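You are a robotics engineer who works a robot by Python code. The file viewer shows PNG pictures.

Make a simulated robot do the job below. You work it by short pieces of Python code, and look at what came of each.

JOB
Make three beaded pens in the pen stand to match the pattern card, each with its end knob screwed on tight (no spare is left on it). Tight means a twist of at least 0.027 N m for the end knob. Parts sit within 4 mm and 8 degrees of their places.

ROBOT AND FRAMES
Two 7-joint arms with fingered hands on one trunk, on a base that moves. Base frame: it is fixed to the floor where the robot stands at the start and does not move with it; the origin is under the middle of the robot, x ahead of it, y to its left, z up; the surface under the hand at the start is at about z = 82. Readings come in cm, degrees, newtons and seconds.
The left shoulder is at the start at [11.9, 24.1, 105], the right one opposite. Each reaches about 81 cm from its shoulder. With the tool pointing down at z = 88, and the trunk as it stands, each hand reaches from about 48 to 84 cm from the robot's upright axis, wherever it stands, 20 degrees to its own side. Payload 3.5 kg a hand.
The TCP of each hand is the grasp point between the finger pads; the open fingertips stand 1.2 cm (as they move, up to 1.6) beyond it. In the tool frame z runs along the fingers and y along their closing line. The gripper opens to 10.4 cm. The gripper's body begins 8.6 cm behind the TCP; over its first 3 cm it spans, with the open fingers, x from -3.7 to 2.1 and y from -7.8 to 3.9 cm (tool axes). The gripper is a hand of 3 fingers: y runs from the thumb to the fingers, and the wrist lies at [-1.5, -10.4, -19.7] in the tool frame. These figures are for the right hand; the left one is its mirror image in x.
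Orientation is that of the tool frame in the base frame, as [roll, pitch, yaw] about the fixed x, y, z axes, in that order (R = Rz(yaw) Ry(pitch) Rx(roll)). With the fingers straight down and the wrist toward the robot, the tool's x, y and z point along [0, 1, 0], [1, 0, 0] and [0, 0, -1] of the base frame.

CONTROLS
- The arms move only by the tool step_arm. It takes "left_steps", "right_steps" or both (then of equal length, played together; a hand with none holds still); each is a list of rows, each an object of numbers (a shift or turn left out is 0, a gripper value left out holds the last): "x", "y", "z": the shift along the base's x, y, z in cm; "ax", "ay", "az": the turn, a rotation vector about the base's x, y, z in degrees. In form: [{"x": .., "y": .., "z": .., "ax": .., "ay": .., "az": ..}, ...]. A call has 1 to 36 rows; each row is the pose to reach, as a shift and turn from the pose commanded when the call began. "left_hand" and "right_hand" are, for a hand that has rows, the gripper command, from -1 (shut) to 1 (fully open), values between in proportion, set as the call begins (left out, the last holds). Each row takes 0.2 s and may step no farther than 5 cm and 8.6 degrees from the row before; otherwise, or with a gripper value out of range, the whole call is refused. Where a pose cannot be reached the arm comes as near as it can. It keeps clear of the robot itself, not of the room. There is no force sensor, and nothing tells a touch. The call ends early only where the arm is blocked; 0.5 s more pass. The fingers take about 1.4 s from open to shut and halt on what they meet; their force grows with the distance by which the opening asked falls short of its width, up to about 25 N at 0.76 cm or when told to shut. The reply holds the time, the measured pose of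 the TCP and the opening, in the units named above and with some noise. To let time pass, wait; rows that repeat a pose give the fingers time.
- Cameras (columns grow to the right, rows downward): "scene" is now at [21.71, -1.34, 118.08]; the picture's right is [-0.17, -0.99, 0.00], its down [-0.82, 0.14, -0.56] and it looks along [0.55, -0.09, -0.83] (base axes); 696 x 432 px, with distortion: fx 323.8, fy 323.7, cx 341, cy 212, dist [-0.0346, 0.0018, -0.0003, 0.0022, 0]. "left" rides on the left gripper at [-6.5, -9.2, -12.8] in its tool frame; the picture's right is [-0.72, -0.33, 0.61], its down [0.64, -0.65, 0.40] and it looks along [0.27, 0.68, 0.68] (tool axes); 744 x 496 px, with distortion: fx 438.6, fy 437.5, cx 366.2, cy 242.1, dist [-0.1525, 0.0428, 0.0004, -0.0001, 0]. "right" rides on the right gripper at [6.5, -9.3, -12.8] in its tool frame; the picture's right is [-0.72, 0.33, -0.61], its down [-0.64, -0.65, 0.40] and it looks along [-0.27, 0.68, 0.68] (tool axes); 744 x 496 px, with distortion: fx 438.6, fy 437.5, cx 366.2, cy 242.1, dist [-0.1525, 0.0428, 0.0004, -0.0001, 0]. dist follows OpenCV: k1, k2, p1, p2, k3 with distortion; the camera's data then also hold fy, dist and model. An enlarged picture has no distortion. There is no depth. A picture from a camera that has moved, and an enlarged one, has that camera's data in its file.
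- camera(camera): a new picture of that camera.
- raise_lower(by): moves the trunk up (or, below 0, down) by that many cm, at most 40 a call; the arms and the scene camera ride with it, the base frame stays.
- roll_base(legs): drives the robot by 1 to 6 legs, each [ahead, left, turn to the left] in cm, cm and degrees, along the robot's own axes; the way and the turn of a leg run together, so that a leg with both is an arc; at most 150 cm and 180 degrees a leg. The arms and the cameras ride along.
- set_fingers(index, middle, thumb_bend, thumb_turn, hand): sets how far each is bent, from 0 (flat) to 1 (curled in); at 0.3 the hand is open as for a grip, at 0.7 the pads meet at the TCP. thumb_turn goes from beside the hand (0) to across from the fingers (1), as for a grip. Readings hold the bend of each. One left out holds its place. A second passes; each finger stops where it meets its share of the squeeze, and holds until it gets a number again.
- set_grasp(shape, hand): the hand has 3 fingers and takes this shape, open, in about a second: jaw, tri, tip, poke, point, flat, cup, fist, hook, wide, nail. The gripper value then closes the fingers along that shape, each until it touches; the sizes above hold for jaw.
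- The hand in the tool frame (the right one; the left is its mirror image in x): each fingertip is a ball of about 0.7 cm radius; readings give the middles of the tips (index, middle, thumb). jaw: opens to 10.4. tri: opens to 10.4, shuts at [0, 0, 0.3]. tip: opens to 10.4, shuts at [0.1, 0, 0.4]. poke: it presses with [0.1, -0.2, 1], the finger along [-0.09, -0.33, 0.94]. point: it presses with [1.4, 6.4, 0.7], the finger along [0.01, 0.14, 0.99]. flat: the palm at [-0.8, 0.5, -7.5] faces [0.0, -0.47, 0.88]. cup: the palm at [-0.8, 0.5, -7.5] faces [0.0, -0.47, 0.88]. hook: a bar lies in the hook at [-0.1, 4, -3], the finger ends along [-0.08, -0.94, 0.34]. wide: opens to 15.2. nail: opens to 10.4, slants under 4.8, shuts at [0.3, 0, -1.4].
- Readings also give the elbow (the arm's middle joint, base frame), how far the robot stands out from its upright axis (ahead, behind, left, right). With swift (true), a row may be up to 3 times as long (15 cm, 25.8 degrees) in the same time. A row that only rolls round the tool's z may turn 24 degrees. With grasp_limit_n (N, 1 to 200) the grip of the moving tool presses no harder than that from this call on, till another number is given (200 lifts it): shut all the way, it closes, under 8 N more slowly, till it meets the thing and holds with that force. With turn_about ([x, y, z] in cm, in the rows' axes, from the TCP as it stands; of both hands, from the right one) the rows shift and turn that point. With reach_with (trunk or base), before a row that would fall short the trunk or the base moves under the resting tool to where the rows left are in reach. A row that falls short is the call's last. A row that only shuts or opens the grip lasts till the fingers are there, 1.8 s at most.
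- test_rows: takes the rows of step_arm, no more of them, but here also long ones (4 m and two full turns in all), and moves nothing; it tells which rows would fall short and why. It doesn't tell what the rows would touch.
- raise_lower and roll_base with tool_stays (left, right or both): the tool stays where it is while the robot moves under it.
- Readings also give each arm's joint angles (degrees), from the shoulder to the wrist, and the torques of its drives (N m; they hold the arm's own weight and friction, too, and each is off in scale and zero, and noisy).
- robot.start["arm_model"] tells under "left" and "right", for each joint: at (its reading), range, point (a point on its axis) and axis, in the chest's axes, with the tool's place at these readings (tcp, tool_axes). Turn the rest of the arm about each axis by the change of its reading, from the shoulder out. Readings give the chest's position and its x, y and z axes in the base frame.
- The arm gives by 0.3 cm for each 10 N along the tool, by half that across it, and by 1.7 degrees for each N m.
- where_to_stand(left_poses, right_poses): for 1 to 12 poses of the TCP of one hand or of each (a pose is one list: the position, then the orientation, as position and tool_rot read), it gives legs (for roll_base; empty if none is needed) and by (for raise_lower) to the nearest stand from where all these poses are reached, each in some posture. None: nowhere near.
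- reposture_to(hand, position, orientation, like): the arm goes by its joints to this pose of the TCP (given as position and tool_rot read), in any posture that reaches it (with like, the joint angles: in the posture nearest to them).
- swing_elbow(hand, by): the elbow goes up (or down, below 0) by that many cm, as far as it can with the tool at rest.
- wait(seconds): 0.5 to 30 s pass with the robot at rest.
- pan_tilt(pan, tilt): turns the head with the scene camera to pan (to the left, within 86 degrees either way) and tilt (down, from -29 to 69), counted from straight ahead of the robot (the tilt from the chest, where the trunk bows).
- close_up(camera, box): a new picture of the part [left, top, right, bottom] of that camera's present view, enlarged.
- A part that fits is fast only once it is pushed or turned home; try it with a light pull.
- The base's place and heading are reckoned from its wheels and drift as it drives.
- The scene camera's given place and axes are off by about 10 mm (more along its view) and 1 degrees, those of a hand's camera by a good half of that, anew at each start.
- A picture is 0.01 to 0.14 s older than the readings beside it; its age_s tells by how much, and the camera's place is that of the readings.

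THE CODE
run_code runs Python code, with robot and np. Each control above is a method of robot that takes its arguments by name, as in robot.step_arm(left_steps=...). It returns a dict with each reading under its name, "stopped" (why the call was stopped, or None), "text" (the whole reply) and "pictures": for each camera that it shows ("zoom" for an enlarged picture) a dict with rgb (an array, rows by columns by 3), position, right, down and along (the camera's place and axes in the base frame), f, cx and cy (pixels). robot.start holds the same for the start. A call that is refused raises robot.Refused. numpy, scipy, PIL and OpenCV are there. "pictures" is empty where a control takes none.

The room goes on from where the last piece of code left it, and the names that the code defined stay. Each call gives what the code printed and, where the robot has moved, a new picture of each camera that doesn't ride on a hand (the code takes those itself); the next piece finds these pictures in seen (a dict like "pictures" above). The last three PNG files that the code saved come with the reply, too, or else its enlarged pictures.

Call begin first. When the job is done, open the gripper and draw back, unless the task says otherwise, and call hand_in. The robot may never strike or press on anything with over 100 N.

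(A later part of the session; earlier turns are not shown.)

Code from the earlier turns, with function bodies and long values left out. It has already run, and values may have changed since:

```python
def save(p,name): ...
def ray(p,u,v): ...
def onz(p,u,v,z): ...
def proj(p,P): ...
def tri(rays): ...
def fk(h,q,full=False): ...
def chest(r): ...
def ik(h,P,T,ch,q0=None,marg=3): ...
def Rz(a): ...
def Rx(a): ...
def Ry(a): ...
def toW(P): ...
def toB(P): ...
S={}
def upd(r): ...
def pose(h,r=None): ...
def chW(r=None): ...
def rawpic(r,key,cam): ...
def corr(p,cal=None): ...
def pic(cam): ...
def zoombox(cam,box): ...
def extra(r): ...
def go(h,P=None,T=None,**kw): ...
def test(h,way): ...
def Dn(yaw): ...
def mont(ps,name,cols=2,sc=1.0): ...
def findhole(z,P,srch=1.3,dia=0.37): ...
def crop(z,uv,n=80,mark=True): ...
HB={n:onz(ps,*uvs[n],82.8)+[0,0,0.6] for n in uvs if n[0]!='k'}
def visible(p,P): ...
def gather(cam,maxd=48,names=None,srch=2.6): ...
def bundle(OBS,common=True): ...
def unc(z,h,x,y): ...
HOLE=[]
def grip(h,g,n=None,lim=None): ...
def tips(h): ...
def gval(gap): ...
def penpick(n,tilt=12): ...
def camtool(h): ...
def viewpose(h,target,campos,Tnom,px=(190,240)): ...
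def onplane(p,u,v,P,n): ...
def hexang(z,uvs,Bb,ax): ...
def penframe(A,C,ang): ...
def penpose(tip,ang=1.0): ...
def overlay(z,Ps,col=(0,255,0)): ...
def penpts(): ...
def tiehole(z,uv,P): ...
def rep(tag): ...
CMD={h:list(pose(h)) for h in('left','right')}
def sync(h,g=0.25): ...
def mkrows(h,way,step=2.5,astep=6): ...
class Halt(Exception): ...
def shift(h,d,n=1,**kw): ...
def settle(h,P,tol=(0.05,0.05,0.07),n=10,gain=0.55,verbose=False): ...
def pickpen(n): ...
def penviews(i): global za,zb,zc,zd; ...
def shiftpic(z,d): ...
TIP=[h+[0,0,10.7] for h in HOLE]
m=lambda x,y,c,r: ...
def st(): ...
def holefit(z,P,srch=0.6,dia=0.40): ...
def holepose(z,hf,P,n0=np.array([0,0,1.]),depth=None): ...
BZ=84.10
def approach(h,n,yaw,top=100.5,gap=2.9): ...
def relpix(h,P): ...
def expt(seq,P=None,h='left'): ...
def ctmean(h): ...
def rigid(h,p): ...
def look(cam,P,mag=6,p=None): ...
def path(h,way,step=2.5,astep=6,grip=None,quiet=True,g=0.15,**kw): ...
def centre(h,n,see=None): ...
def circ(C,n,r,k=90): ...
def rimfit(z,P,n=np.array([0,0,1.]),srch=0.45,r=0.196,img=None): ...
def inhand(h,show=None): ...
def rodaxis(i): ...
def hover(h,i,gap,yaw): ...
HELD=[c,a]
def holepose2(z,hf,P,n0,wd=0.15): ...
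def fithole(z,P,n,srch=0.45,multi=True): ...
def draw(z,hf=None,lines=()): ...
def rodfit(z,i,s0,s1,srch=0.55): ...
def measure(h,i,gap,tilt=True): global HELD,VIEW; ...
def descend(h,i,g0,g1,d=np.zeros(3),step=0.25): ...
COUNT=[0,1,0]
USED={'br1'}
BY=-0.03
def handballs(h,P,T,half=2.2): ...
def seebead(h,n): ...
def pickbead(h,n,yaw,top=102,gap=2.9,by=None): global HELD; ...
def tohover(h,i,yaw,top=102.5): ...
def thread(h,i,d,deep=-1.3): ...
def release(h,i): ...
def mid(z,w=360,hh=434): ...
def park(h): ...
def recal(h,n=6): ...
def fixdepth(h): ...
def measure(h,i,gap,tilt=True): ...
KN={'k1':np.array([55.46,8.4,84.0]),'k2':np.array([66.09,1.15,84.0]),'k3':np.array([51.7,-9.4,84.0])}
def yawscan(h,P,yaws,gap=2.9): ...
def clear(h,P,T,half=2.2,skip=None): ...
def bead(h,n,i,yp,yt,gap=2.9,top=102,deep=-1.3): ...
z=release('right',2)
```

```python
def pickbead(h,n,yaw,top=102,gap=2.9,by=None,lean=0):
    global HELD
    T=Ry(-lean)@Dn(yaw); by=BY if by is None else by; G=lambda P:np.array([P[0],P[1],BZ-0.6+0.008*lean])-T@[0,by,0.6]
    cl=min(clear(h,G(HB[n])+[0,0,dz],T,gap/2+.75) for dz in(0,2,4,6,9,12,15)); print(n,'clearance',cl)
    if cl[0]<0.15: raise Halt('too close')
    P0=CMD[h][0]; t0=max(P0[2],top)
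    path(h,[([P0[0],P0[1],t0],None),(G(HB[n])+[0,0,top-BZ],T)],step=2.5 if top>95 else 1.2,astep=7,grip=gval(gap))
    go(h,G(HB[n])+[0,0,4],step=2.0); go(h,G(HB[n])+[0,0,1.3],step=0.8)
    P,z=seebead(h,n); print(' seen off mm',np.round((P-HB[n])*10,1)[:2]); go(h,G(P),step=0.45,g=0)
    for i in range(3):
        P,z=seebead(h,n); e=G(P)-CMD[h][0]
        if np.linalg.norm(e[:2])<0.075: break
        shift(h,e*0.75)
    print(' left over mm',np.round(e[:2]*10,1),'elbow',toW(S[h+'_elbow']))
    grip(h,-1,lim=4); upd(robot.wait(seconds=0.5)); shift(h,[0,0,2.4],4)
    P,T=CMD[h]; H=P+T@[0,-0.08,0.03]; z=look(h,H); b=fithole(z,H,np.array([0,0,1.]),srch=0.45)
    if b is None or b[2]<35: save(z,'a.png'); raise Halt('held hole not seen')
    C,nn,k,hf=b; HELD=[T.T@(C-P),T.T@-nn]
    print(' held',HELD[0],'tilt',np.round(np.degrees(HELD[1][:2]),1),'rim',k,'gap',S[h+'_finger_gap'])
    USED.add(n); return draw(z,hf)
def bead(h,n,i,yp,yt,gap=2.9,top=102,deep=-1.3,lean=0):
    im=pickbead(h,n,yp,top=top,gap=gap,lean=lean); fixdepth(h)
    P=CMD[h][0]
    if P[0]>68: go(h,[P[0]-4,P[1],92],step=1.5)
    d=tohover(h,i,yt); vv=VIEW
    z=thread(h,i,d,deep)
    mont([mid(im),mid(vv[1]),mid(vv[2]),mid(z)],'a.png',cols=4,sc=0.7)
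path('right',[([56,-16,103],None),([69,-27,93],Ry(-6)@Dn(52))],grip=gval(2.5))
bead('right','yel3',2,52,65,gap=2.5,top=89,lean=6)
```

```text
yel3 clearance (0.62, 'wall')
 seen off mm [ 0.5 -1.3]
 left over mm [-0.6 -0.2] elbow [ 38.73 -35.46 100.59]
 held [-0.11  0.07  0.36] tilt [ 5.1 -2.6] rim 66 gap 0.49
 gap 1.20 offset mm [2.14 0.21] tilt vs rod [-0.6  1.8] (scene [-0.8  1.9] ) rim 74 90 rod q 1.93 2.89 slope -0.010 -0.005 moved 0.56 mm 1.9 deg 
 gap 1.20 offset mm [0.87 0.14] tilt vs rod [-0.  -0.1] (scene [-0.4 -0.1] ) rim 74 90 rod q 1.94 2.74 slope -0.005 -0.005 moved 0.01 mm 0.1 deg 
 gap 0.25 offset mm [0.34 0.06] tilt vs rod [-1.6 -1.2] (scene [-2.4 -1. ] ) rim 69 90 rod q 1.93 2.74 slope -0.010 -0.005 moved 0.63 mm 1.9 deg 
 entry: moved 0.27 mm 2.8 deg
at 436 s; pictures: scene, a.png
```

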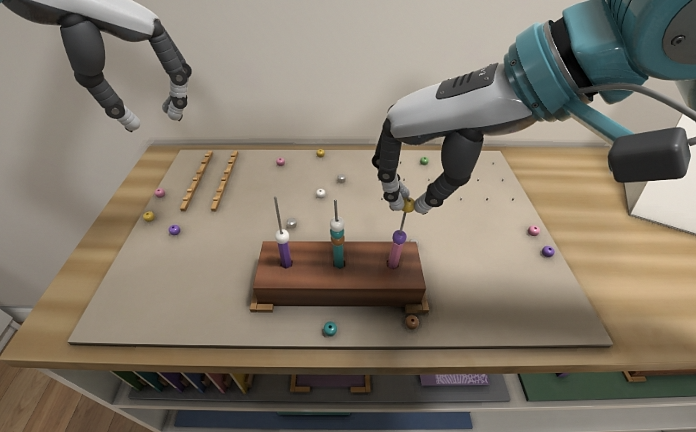

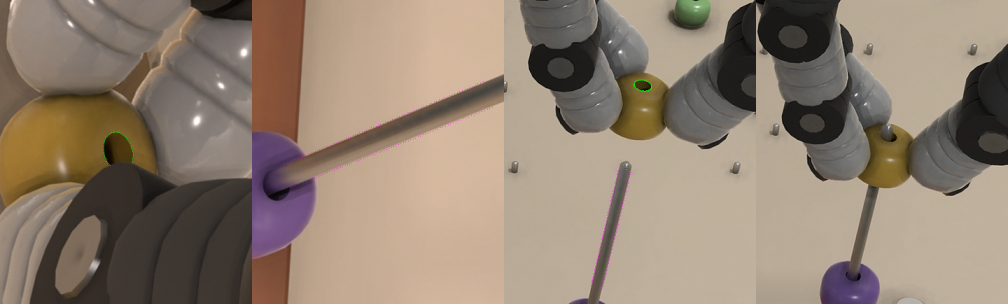

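```python
def thread(h,i,d,deep=-1.3,g1=0.36):
    descend(h,i,1.2,g1,d)
    for k in range(6):
        d,mis=measure(h,i,g1,False)
        if np.linalg.norm(d)<0.07: break
        shift(h,-0.6*d)
    else: mont(VIEW,'a.png',sc=0.7); raise Halt('no convergence')
    descend(h,i,g1,-0.25,0.7*d,step=0.16)
    P,T=CMD[h]; H=P+T@HELD[0]; z=look(h,H); C,n,k,hf=fithole(z,H,-T@HELD[1],srch=0.3,multi=False)
    mv=np.linalg.norm(np.cross(C-H,ray(z,*hf['c'])[1])); dt=np.degrees(np.arccos(np.clip(n@(-T@HELD[1]),-1,1))); print(' entry: moved %.2f mm %.1f deg'%(mv*10,dt))
    if mv>0.05 or dt>3: mont([draw(z,hf),look('scene',TIP[i])],'a.png'); raise Halt('bead shifted')
    descend(h,i,-0.25,deep)
    return look('scene',TIP[i]-[0,0,1.0])
z=release('right',2); save({'rgb':mid(z,260)},'b.png')
bead('right','pink3',2,65,65)
```

```text
pink3 clearance (1.77, 'pur3')
 seen off mm [-0.7 -0. ]
 left over mm [0.5 0.3] elbow [ 26.49 -48.58  96.76]
 held [-0.04  0.18  0.15] tilt [-1.3 -2. ] rim 90 gap 0.71
 gap 1.20 offset mm [ 0.61 -0.4 ] tilt vs rod [ 2.6 -1.4] (scene [ 2.1 -1.3] ) rim 90 90 rod q 1.74 2.65 slope -0.015 -0.010 moved 0.40 mm 3.0 deg 
 gap 1.20 offset mm [0.72 0.01] tilt vs rod [-0.1  0.1] (scene [-0.1  0.3] ) rim 90 90 rod q 2.01 2.82 slope -0.005 -0.010 moved 0.02 mm 0.2 deg 
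 gap 0.36 offset mm [0.5  0.31] tilt vs rod [-0.1  0.2] (scene [-0.1  0.2] ) rim 90 90 rod q 1.94 2.78 slope 0.000 -0.010 moved 0.00 mm 0.1 deg 
 entry: moved 0.01 mm 0.1 deg
at 458 s; pictures: scene, b.png, a.png
```

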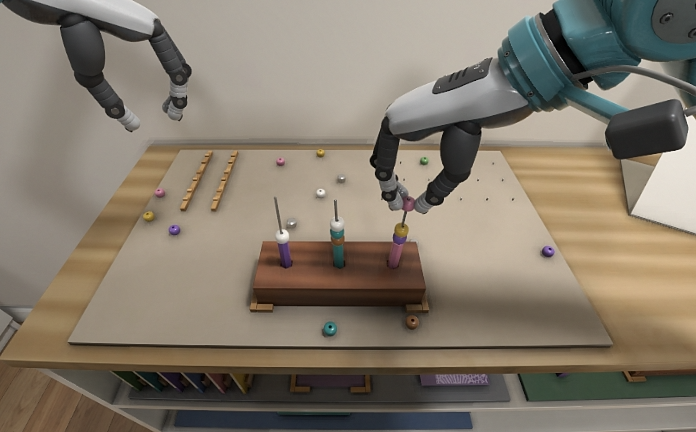

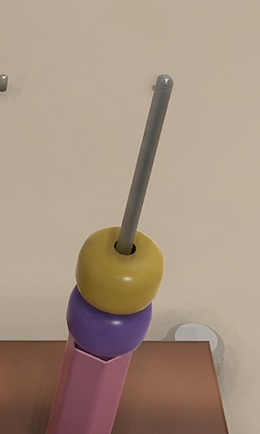

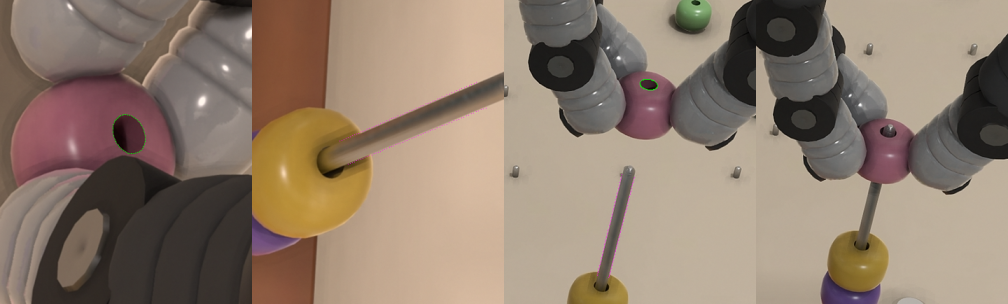

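```python
z=release('right',2)
print(test('right',[([38,-10,103],Dn(100)),([39,-8,90],Dn(100)),(HB['br2'],Dn(100))]).split('\n')[0])
path('right',[([39,-10,103],Dn(100))]); print(toW(S['right_elbow']),S['right_joint angles'])
print(min(clear('right',np.array([39,-8.5,zz]),Dn(100)) for zz in range(89,103)))
go('right',[39.3,-8,88.5],step=1.8,grip=gval(2.6)); print(toW(S['right_elbow']),S['right_joint angles'])
z1=look('right',HB['br2']+[0.5,0,-0.5],mag=5); z2=look('scene',HB['br2']+[0.5,0,0],mag=6)
F=[HOLE[1]+Rz(1.1)@[-4.55,v,-3.2] for v in(-7.7,-11)]
mont([overlay(z1,F+[HB['br2']]),overlay(z2,F+[HB['br2']])],'a.png')
```

```text
every row is in reach
[ 37.38 -39.62 103.26] [96.0, 34.3, -39.9, 116.5, 114.0, -97.2, -11.8]
(2.37, 'stand')
[ 34.22 -40.56  94.18] [75.2, 37.9, -48.3, 125.2, 95.3, -86.4, -20.6]
at 465 s; pictures: scene, a.png
```

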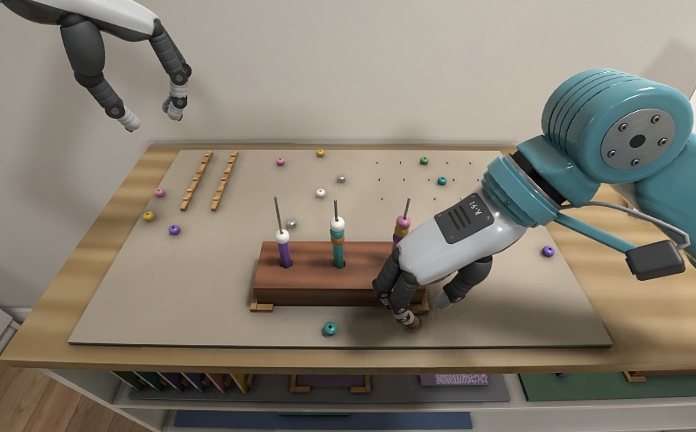

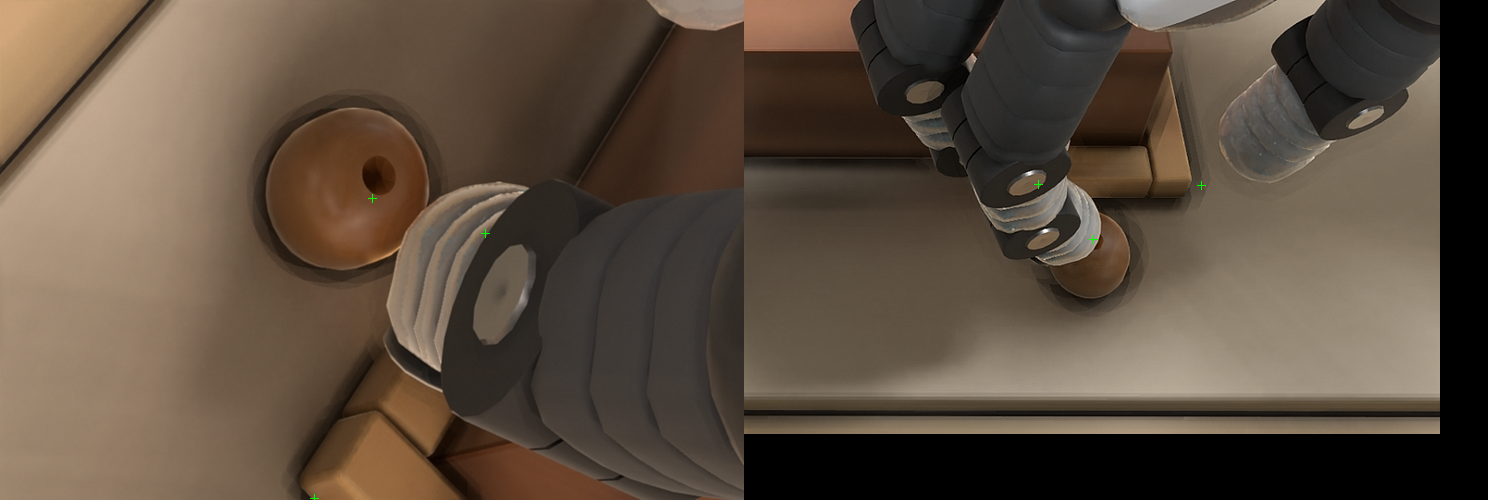

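```python
r=upd(robot.swing_elbow(hand='right',by=4)); print(toW(S['right_elbow']),pose('right')[0]-CMD['right'][0])
recal('right',4)
bead('right','br2',2,101,65,gap=2.6,top=88.5)
```

```text
[ 34.02 -42.93  98.73] [ 0.17 -0.04 -0.02]
right cmd offset [-0.    0.07 -0.01 -0.14 -0.02  0.07] [  6.75  -9.48 -13.51] 58
br2 clearance (0.18, 'fence')
 seen off mm [-0.3  0.7]
 left over mm [ 0.5 -0. ] elbow [ 33.19 -42.62  96.28]
 held [-0.22  0.03  0.19] tilt [6.1 2.6] rim 65 gap 0.64
 gap 1.20 offset mm [ 0.85 -0.41] tilt vs rod [1.4 0.1] (scene [ 1.1 -0.4] ) rim 64 90 rod q 1.92 2.62 slope 0.000 0.000 moved 0.04 mm 1.4 deg 
 gap 0.36 offset mm [-0.22  0.27] tilt vs rod [1.3 0.4] (scene [ 0.8 -0.3] ) rim 64 90 rod q 1.60 2.53 slope 0.000 0.000 moved 0.01 mm 0.3 deg 
 entry: moved 0.02 mm 0.3 deg
at 483 s; pictures: scene, a.png
```

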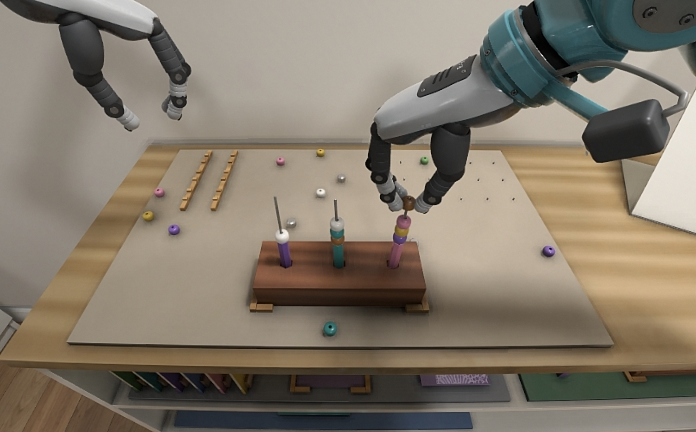

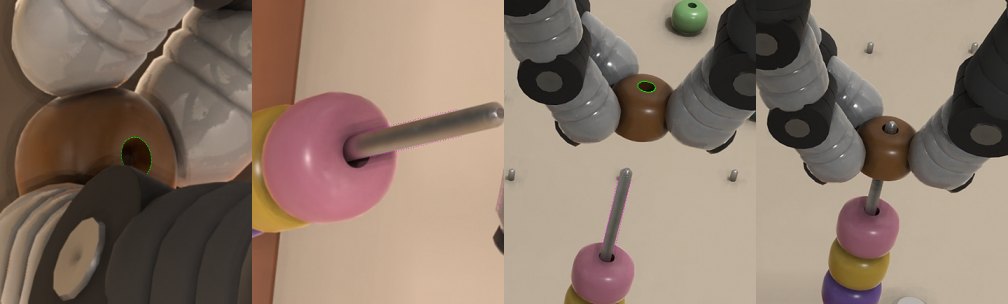

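```python
z=release('right',2); save({'rgb':mid(overlay(z,[TIP[2]-rodaxis(2)*s for s in(0,1.6,6.4)]),260)},'b.png')
def _measure(h,i,gap,tilt=True):
    global HELD,VIEW
    P,T=CMD[h]; a=rodaxis(i); free=6.4-1.2*COUNT[i]; H=P+T@HELD[0]; VIEW=[]
    z=look(h,H+[0,0,-1.6],mag=6); C,n,k,hf=fithole(z,H,-T@HELD[1],srch=0.3,multi=tilt)
    moved=np.linalg.norm(np.cross(C-H,ray(z,*hf['c'])[1])); dt=np.degrees(np.arccos(np.clip(n@(-T@HELD[1]),-1,1)))
    HELD=[T.T@(C-P),T.T@-n]
    z1=look(h,TIP[i]-a*(min(free,4)/2+1),mag=6) if free>2.5 else z
    s0=max(0.25,(2.05 if free>2 else 1.4)-gap); own=None
    if free-0.15-s0>0.3:
        n1,t1,sl1,q1,L1=rodfit(z1,i,s0,free-0.15); own=n1@(C-1.2*n-TIP[i])-t1
    else: L1=[];q1=0;sl1=0
    zs=look('scene',H+[0,0,-2.0]); Cs,ns,ks,hfs=fithole(zs,H,n,srch=0.4,multi=False)
    n2,t2,sl2,q2,L2=rodfit(zs,i,max(0.3,0.75-gap),free-0.2); sce=n2@(Cs-1.2*n-TIP[i])-t2
    VIEW=[draw(z,hf),draw(z1,None,L1),draw(zs,hfs,L2)]
    if own is not None: d=np.linalg.solve(np.array([n1,n2,a]),[own,sce,0])
    else: d=n2*sce
    mis=np.degrees(n-a)[:2]
    print(' gap %.2f off mm'%gap,np.round(d[:2]*10,2),'tilt',np.round(mis,1),np.round(np.degrees(ns-a)[:2],1),'rim',k,ks,'q %.2f %.2f'%(q1,q2),'moved %.2f mm %.1f deg'%(moved*10,dt),'' if own is not None else 'SCENE ONLY')
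    return d,mis
im=pickbead('right','pur3',60); fixdepth('right')
d=tohover('right',2,65); mont([VIEW[1],VIEW[2]],'a.png',sc=0.8)
```

```text
pur3 clearance (8.08, 'pin')
 seen off mm [0.2 0.1]
 left over mm [0.1 0.3] elbow [ 22.36 -51.94 101.48]
 held [-0.1   0.05  0.1 ] tilt [-1.1  3.1] rim 73 gap 0.44
 gap 1.20 off mm [ 0.69 -0.13] tilt [-0.6  0.4] [-0.9  0.4] rim 70 90 q 1.32 2.29 moved 0.26 mm 0.6 deg
at 502 s; pictures: scene, b.png, a.png
```

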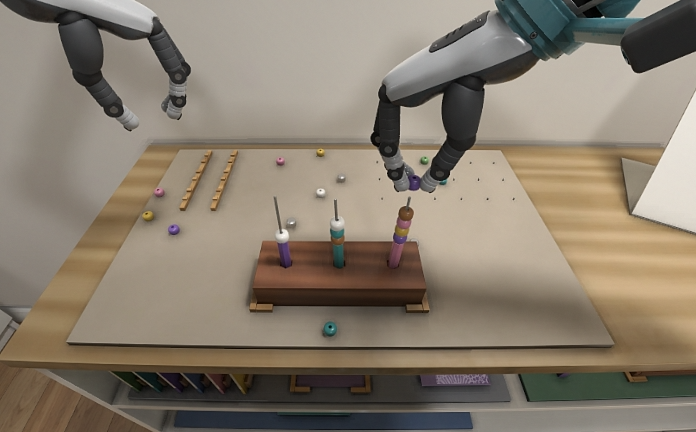

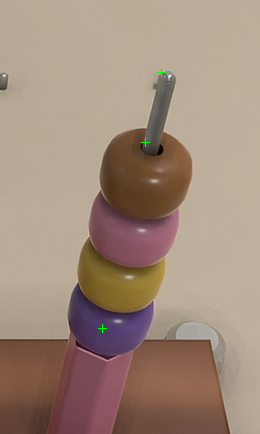

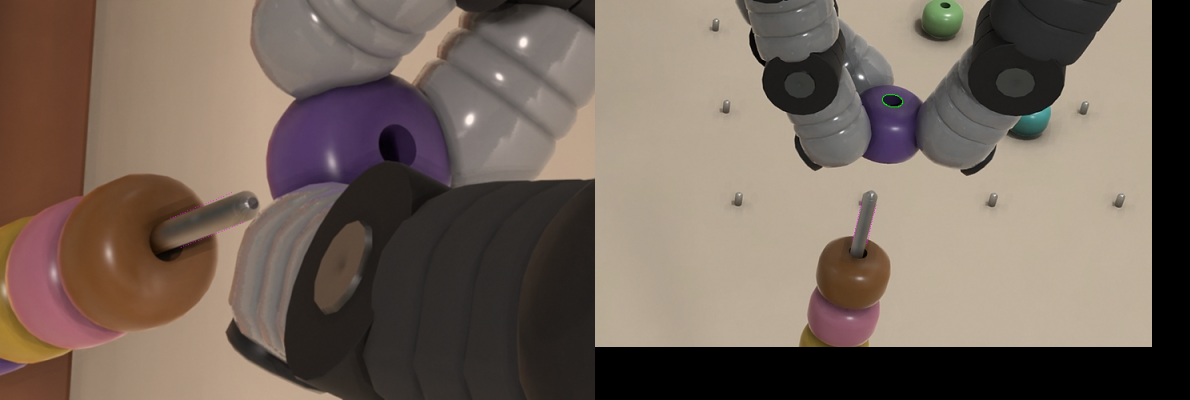

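```python
z=thread('right',2,d,deep=-1.3,g1=0.5); vv=VIEW
mont([vv[1],mid(z)],'a.png',sc=0.7)
```

```text
gap 0.50 off mm [-0.2  -0.13] tilt [-0.3  0.4] [-1.1  0.5] rim 71 90 q 1.25 2.34 moved 0.17 mm 0.3 deg 
 entry: moved 0.01 mm 0.2 deg
at 506 s; pictures: scene, a.png
```

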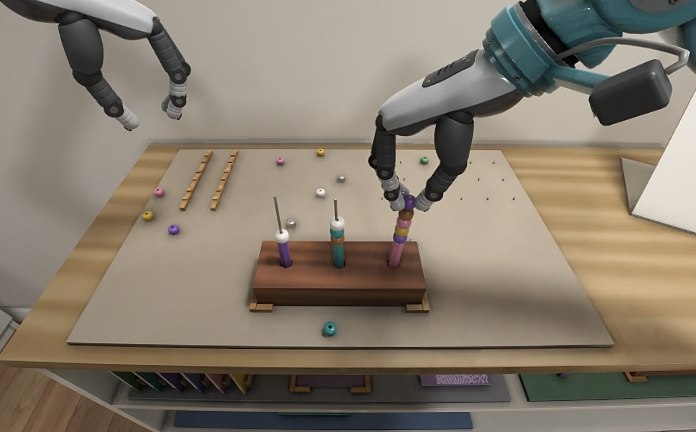

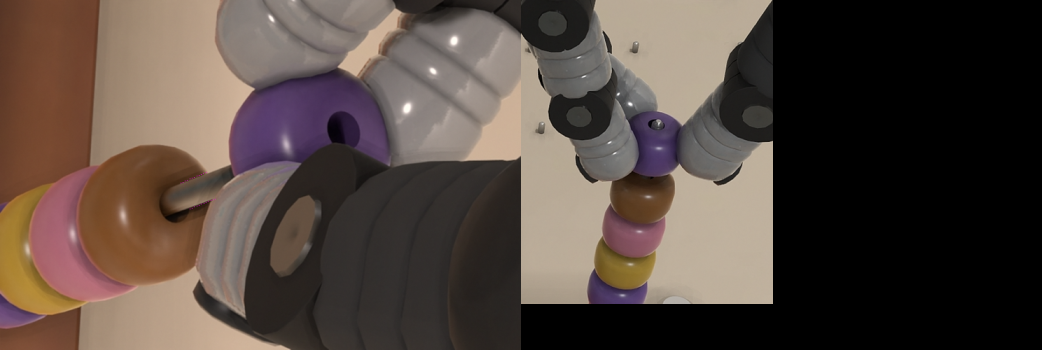

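```python
z=release('right',2); save({'rgb':mid(z,260)},'b.png')
park('right'); recal('left',4)
go('left',[66,14,95],Dn(-30))
bead('left','pink1',0,-30,-65,top=91)
```

```text
left cmd offset [0.   0.05 0.01 0.1  0.03 0.02] [ -7.11  -9.63 -13.04] 25
pink1 clearance (2.07, 'wall')
 seen off mm [-0.2 -0.1]
 left over mm [0.3 0.5] elbow [39.5  34.2  99.67]
 held [ 0.06 -0.14  0.04] tilt [-3.4  2.2] rim 47 gap 0.37
 gap 1.20 off mm [ 0.61 -1.02] tilt [-0.5  0.4] [-0.9 -0. ] rim 56 90 q 1.91 2.51 moved 0.12 mm 0.7 deg 
 gap 0.36 off mm [ 1.09 -1.06] tilt [-0.5  0.5] [-0.4  0.2] rim 56 90 q 2.14 2.22 moved 0.01 mm 0.1 deg 
 gap 0.36 off mm [ 0.33 -0.14] tilt [-0.5  0.4] [-0.7 -0.3] rim 56 90 q 2.03 2.21 moved 0.00 mm 0.1 deg 
 entry: moved 0.01 mm 0.1 deg
at 534 s; pictures: scene, b.png, a.png
```

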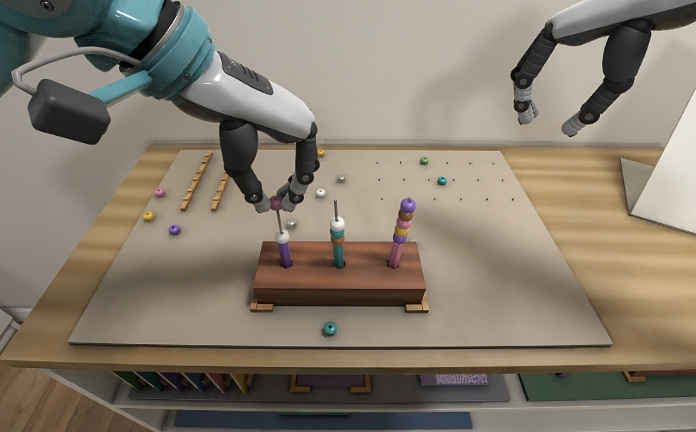

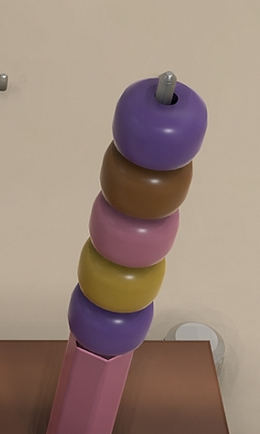

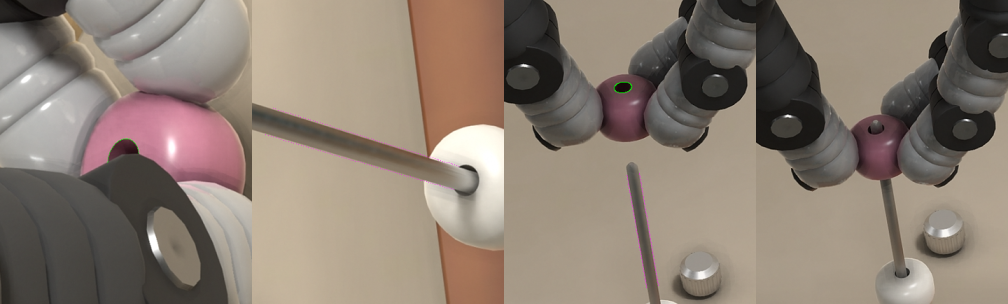

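```python
BY=0.06
z=release('left',0)
bead('left','pur1',0,-65,-65)
```

```text
pur1 clearance (1.46, 'rack')
 seen off mm [1.1 1.6]
 left over mm [ 0.2 -0.3] elbow [26.76 49.26 97.95]
 held [ 0.02 -0.01 -0.02] tilt [-2.   2.3] rim 56 gap 0.61
 gap 1.20 off mm [ 1.6  -0.25] tilt [-1.4  0.7] [-1.1  0.5] rim 60 90 q 2.20 2.58 moved 0.36 mm 1.6 deg 
 gap 1.20 off mm [ 0.11 -0.64] tilt [-0.  0.] [ 0.  -0.2] rim 60 90 q 2.11 2.56 moved 0.02 mm 0.0 deg 
 gap 0.36 off mm [-0.29 -0.44] tilt [-0.8  0.8] [-0.9  0.6] rim 52 90 q 2.02 2.56 moved 0.36 mm 1.1 deg 
 entry: moved 0.15 mm 1.2 deg
at 556 s; pictures: scene, a.png
```

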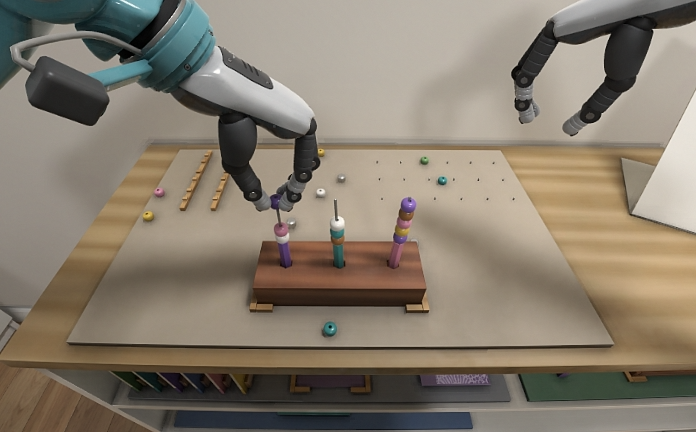

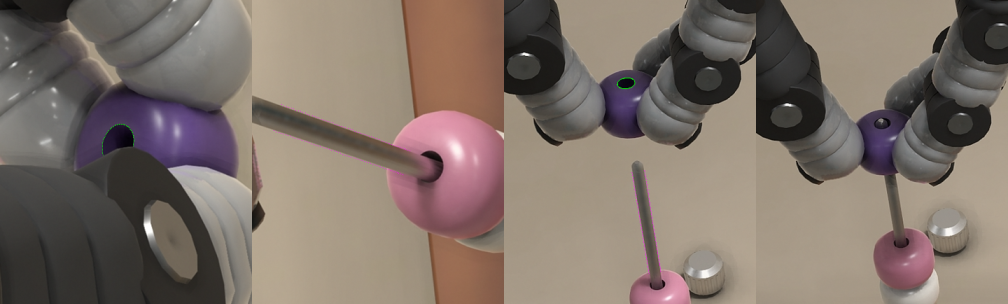

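```python
z=release('left',0)
bead('left','pink2',0,-25,-65)
```

```text
pink2 clearance (1.56, 'rack')
 seen off mm [-0.5  0. ]
 left over mm [0.3 0.2] elbow [27.52 48.92 98.74]
 held [-0.02 -0.06  0.03] tilt [-0.9  3.8] rim 59 gap 0.53
 gap 1.20 off mm [ 0.59 -2.2 ] tilt [-0.1  0.5] [-0.3  0.5] rim 58 90 q 1.98 2.16 moved 0.19 mm 0.5 deg 
 gap 1.20 off mm [0.17 0.1 ] tilt [-0.  -0.1] [-0.4 -0. ] rim 60 90 q 2.13 2.24 moved 0.01 mm 0.1 deg 
 gap 0.36 off mm [0.28 0.21] tilt [-0.2 -0.1] [-0.5  0. ] rim 60 90 q 1.94 2.16 moved 0.00 mm 0.1 deg 
 entry: moved 0.02 mm 0.3 deg
at 580 s; pictures: scene, a.png
```

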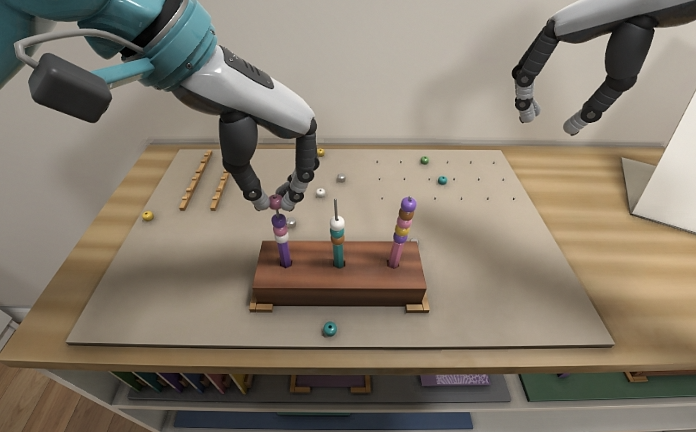

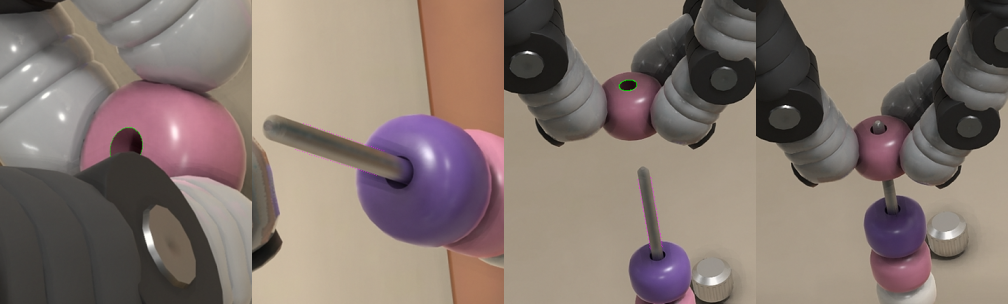

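```python
z=release('left',0)
print(yawscan('left',HB['yel2'],range(10,-60,-10)))
print(test('left',[(HB['yel2']+[0,0,18],Dn(-25)),(HB['yel2'],Dn(-25))]).split('\n')[0])
bead('left','yel2',1,-25,-80)
```

```text
10:2.6rack 0:2.1rack -10:1.6rack -20:1.2rack -30:0.8rack -40:0.6rack -50:0.4rack
every row is in reach
yel2 clearance (1.04, 'rack')
 seen off mm [-0.6  0.1]
 left over mm [ 0.6 -0. ] elbow [ 23.71  51.54 100.17]
 held [ 0.03 -0.16 -0.01] tilt [0.8 4.5] rim 71 gap 0.75
 gap 1.20 off mm [ 3.57 -1.02] tilt [-0.4  0.8] [-0.5  1. ] rim 64 90 q 1.91 3.00 moved 0.14 mm 0.9 deg 
 gap 1.20 off mm [ 0.2  -0.83] tilt [0.2 0.1] [ 0.6 -0.4] rim 64 90 q 2.20 2.99 moved 0.01 mm 0.2 deg 
 gap 0.36 off mm [-1.78  0.61] tilt [0.2 0.1] [-0.2 -0. ] rim 64 90 q 1.18 2.38 moved 0.00 mm 0.1 deg 
 gap 0.36 off mm [-0.68  0.63] tilt [0.2 0.2] [ 0.5 -0.2] rim 64 90 q 1.31 2.50 moved 0.00 mm 0.1 deg 
 gap 0.36 off mm [ 0.37 -0.49] tilt [0.3 0.2] [ 0.6 -0.1] rim 64 90 q 1.58 2.80 moved 0.00 mm 0.1 deg 
 entry: moved 0.01 mm 0.1 deg
at 604 s; pictures: scene, a.png
```

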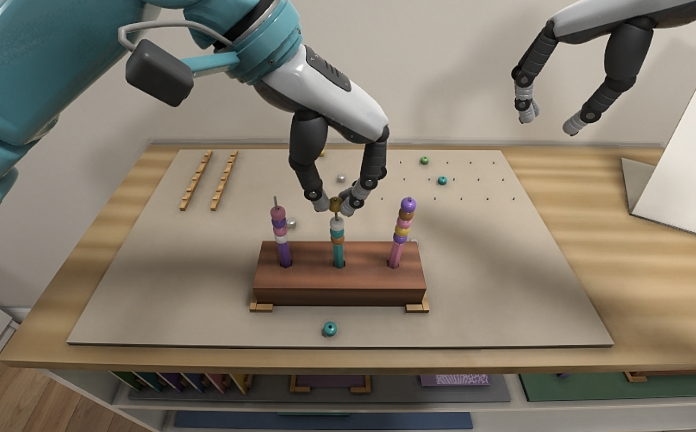

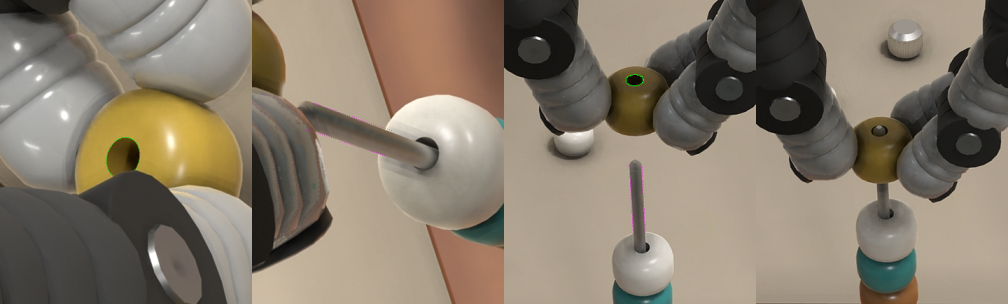

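```python
z=release('left',1)
im=pickbead('left','wh1',-5); fixdepth('left')
d=tohover('left',0,-65); mont([VIEW[1],mid(VIEW[2])],'a.png',sc=0.8)
```

```text
wh1 clearance (1.17, 'k2')
 seen off mm [-0.  -0.1]
 left over mm [-0.6 -0.2] elbow [ 40.62  32.17 100.97]
 held [ 0.11 -0.12 -0.02] tilt [-1.8  7.4] rim 52 gap 0.57
 gap 1.20 off mm [ 0.56 -1.02] tilt [-0.1 -0.5] [-0.1 -0.1] rim 51 90 q 1.43 2.19 moved 0.08 mm 0.5 deg
at 623 s; pictures: scene, a.png
```

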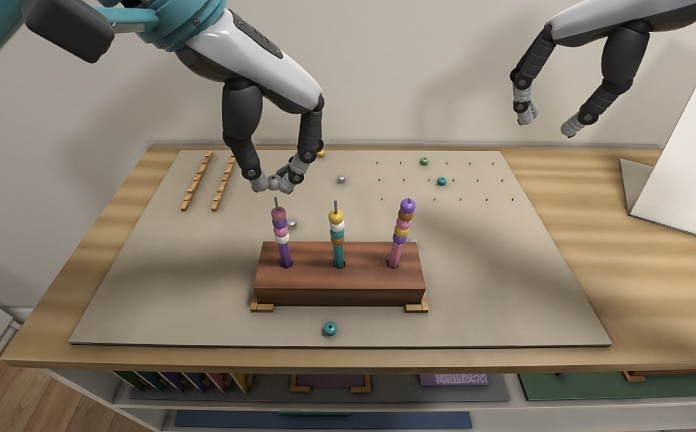

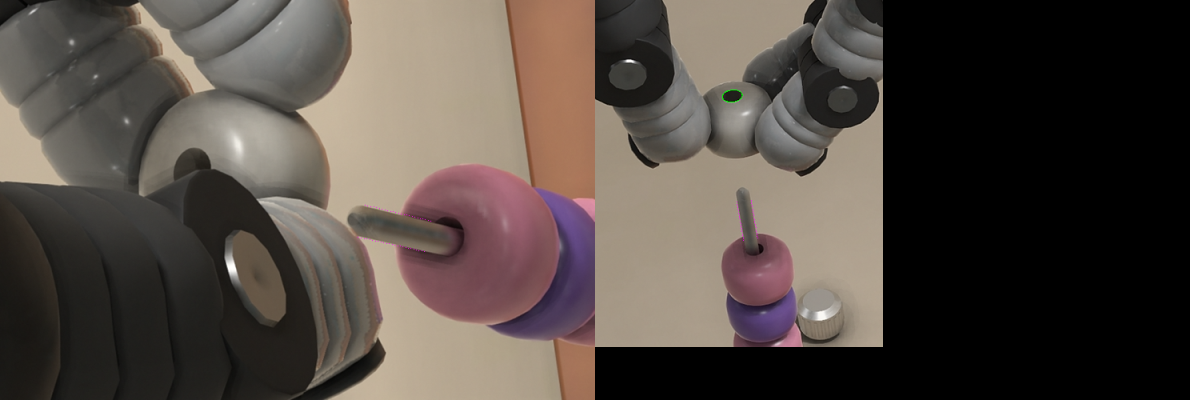

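```python
z=thread('left',0,d,deep=-1.3,g1=0.5); vv=VIEW
mont([vv[1],mid(z)],'a.png',sc=0.7)
```

```text
gap 0.50 off mm [ 0.35 -0.43] tilt [-3.3 -1.5] [-2.3 -1.8] rim 55 90 q 1.57 2.10 moved 0.52 mm 3.3 deg 
 entry: moved 0.26 mm 1.5 deg
at 627 s; pictures: scene, a.png
```

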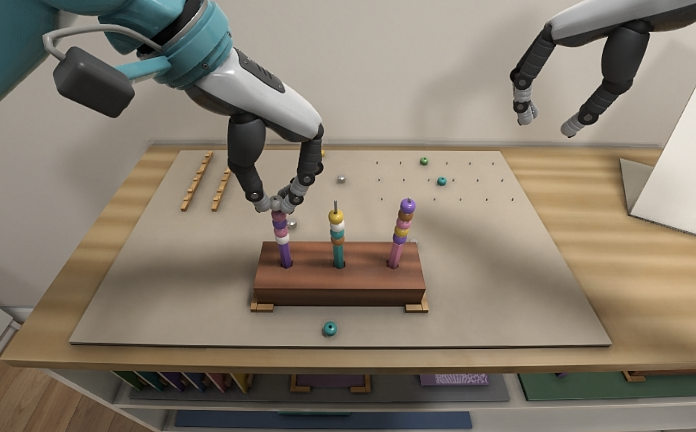

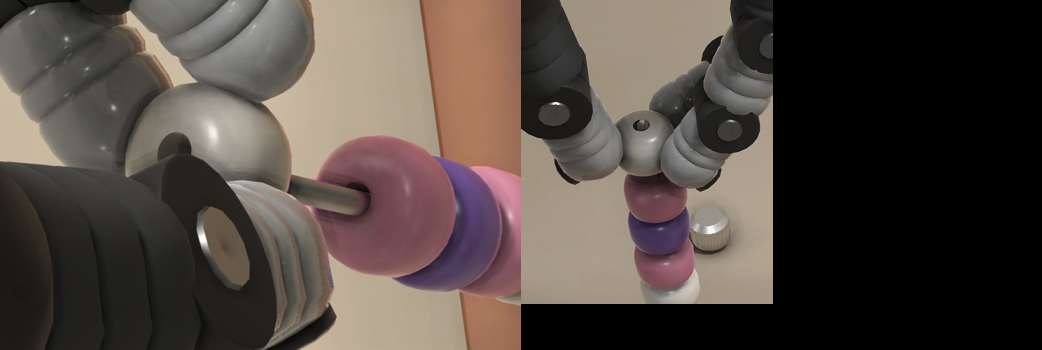

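```python
z=release('left',0); park('left')
print(test('right',[(HB['teal2']+[0,0,18],Dn(-4)),(HB['teal2'],Dn(-4))]).split('\n')[0])
im=pickbead('right','teal2',-4); fixdepth('right')
d=tohover('right',1,80); mont([VIEW[1],mid(VIEW[2])],'a.png',sc=0.8)
```

```text
every row is in reach
teal2 clearance (1.0, 'pin')
 seen off mm [-0.  -1.2]
 left over mm [-0.4  0.2] elbow [ 37.68 -38.79 102.26]
 held [0.03 0.03 0.17] tilt [-1.1  0.5] rim 90 gap 0.65
 gap 1.20 off mm [ 3.28 -0.85] tilt [-1.5 -1.1] [-1.6 -1. ] rim 76 90 q 1.56 3.02 moved 0.38 mm 1.8 deg 
 gap 1.20 off mm [-0.23 -0.37] tilt [ 0.3 -0.1] [ 0.3 -0.1] rim 75 90 q 1.47 3.05 moved 0.04 mm 0.3 deg
at 648 s; pictures: scene, a.png
```

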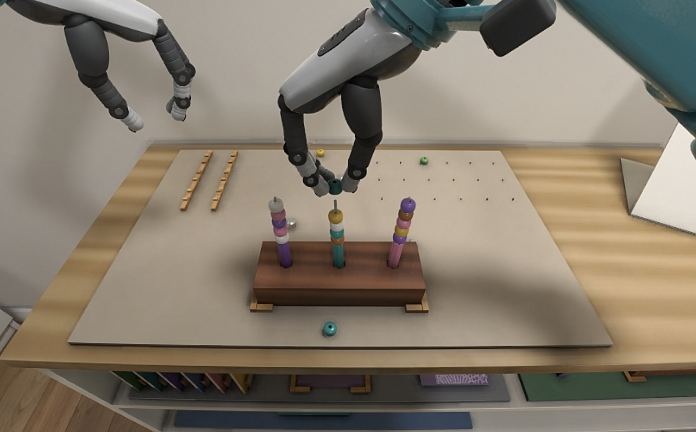

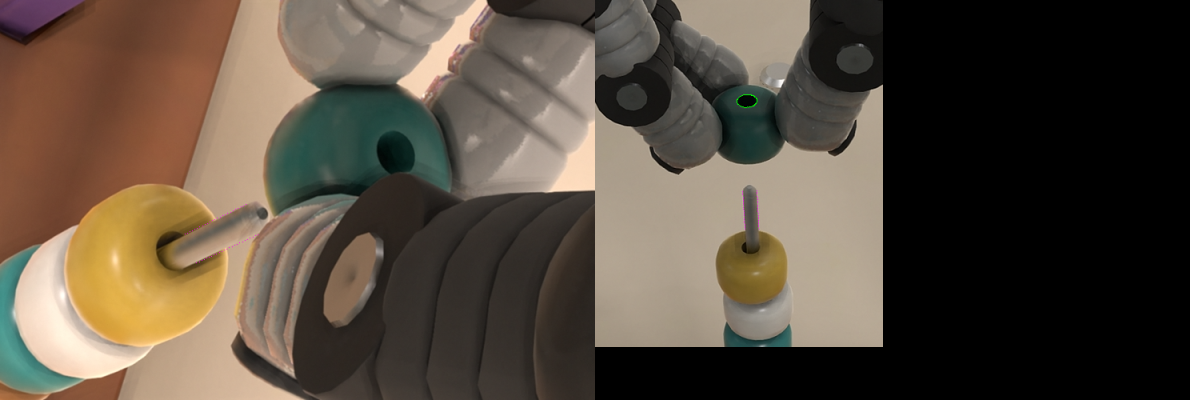

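```python
z=thread('right',1,d,deep=-1.3,g1=0.6); vv=VIEW
mont([vv[1],mid(z)],'a.png',sc=0.7)
```

```text
gap 0.60 off mm [0.22 0.13] tilt [ 0.4 -0. ] [ 0.1 -0.2] rim 76 90 q 1.57 3.01 moved 0.00 mm 0.1 deg 
 entry: moved 0.02 mm 0.3 deg
at 652 s; pictures: scene, a.png
```

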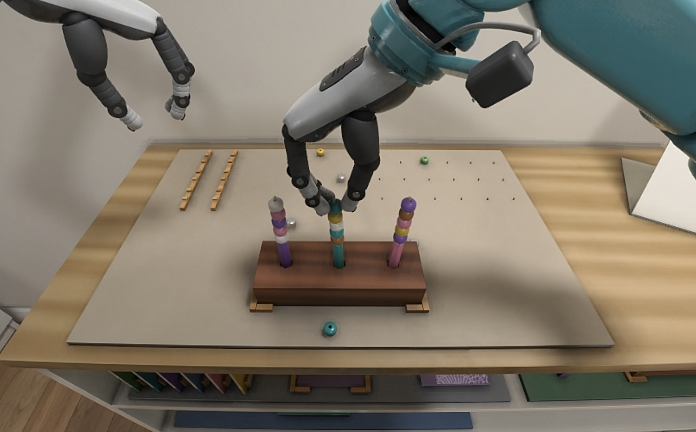

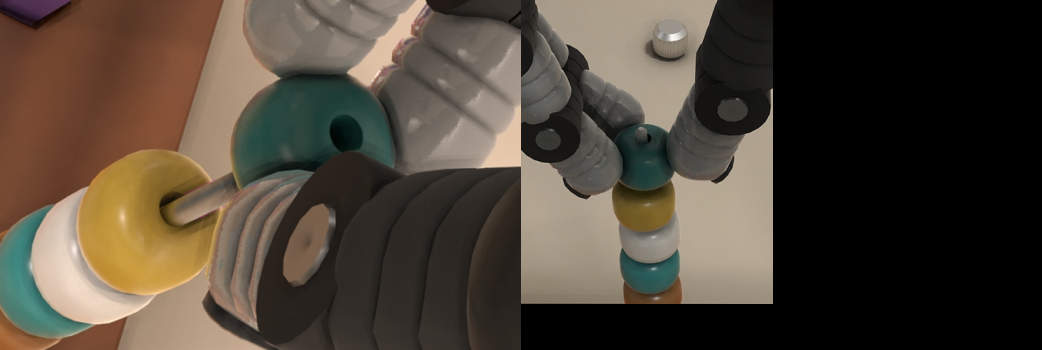

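```python
z=release('right',1)
T=Dn(63); P=CMD['right'][0]
path('right',[([P[0],P[1],103],None),(KN['k3']+[0.5,-0.5,19],T)],grip=gval(2.7))
print(min(clear('right',KN['k3']+[0.2,-0.2,dz],T,2.1) for dz in range(1,19)))
go('right',KN['k3']+[0.3,-0.3,5],step=1.8); go('right',KN['k3']+[0.1,-0.1,1.5],step=0.8)
z1=look('right',KN['k3']-[0,0,0.5]); z2=look('scene',KN['k2']-[0,0,.5]); z3=look('left',KN['k2']-[0,0,.5],p=None)
def knobdraw(z,Ptop,n=np.array([0,0,1.]),r1=0.43,r2=0.65,h1=0.2,H=1.15):
    return draw(z,None,[circ(Ptop,n,r1,60),circ(Ptop-n*h1,n,r2,60),circ(Ptop-n*H,n,r2,60)])
mont([z1,z2,z3],'a.png')
```

```text
(1.13, 'fence')
at 660 s; pictures: scene, a.png
```

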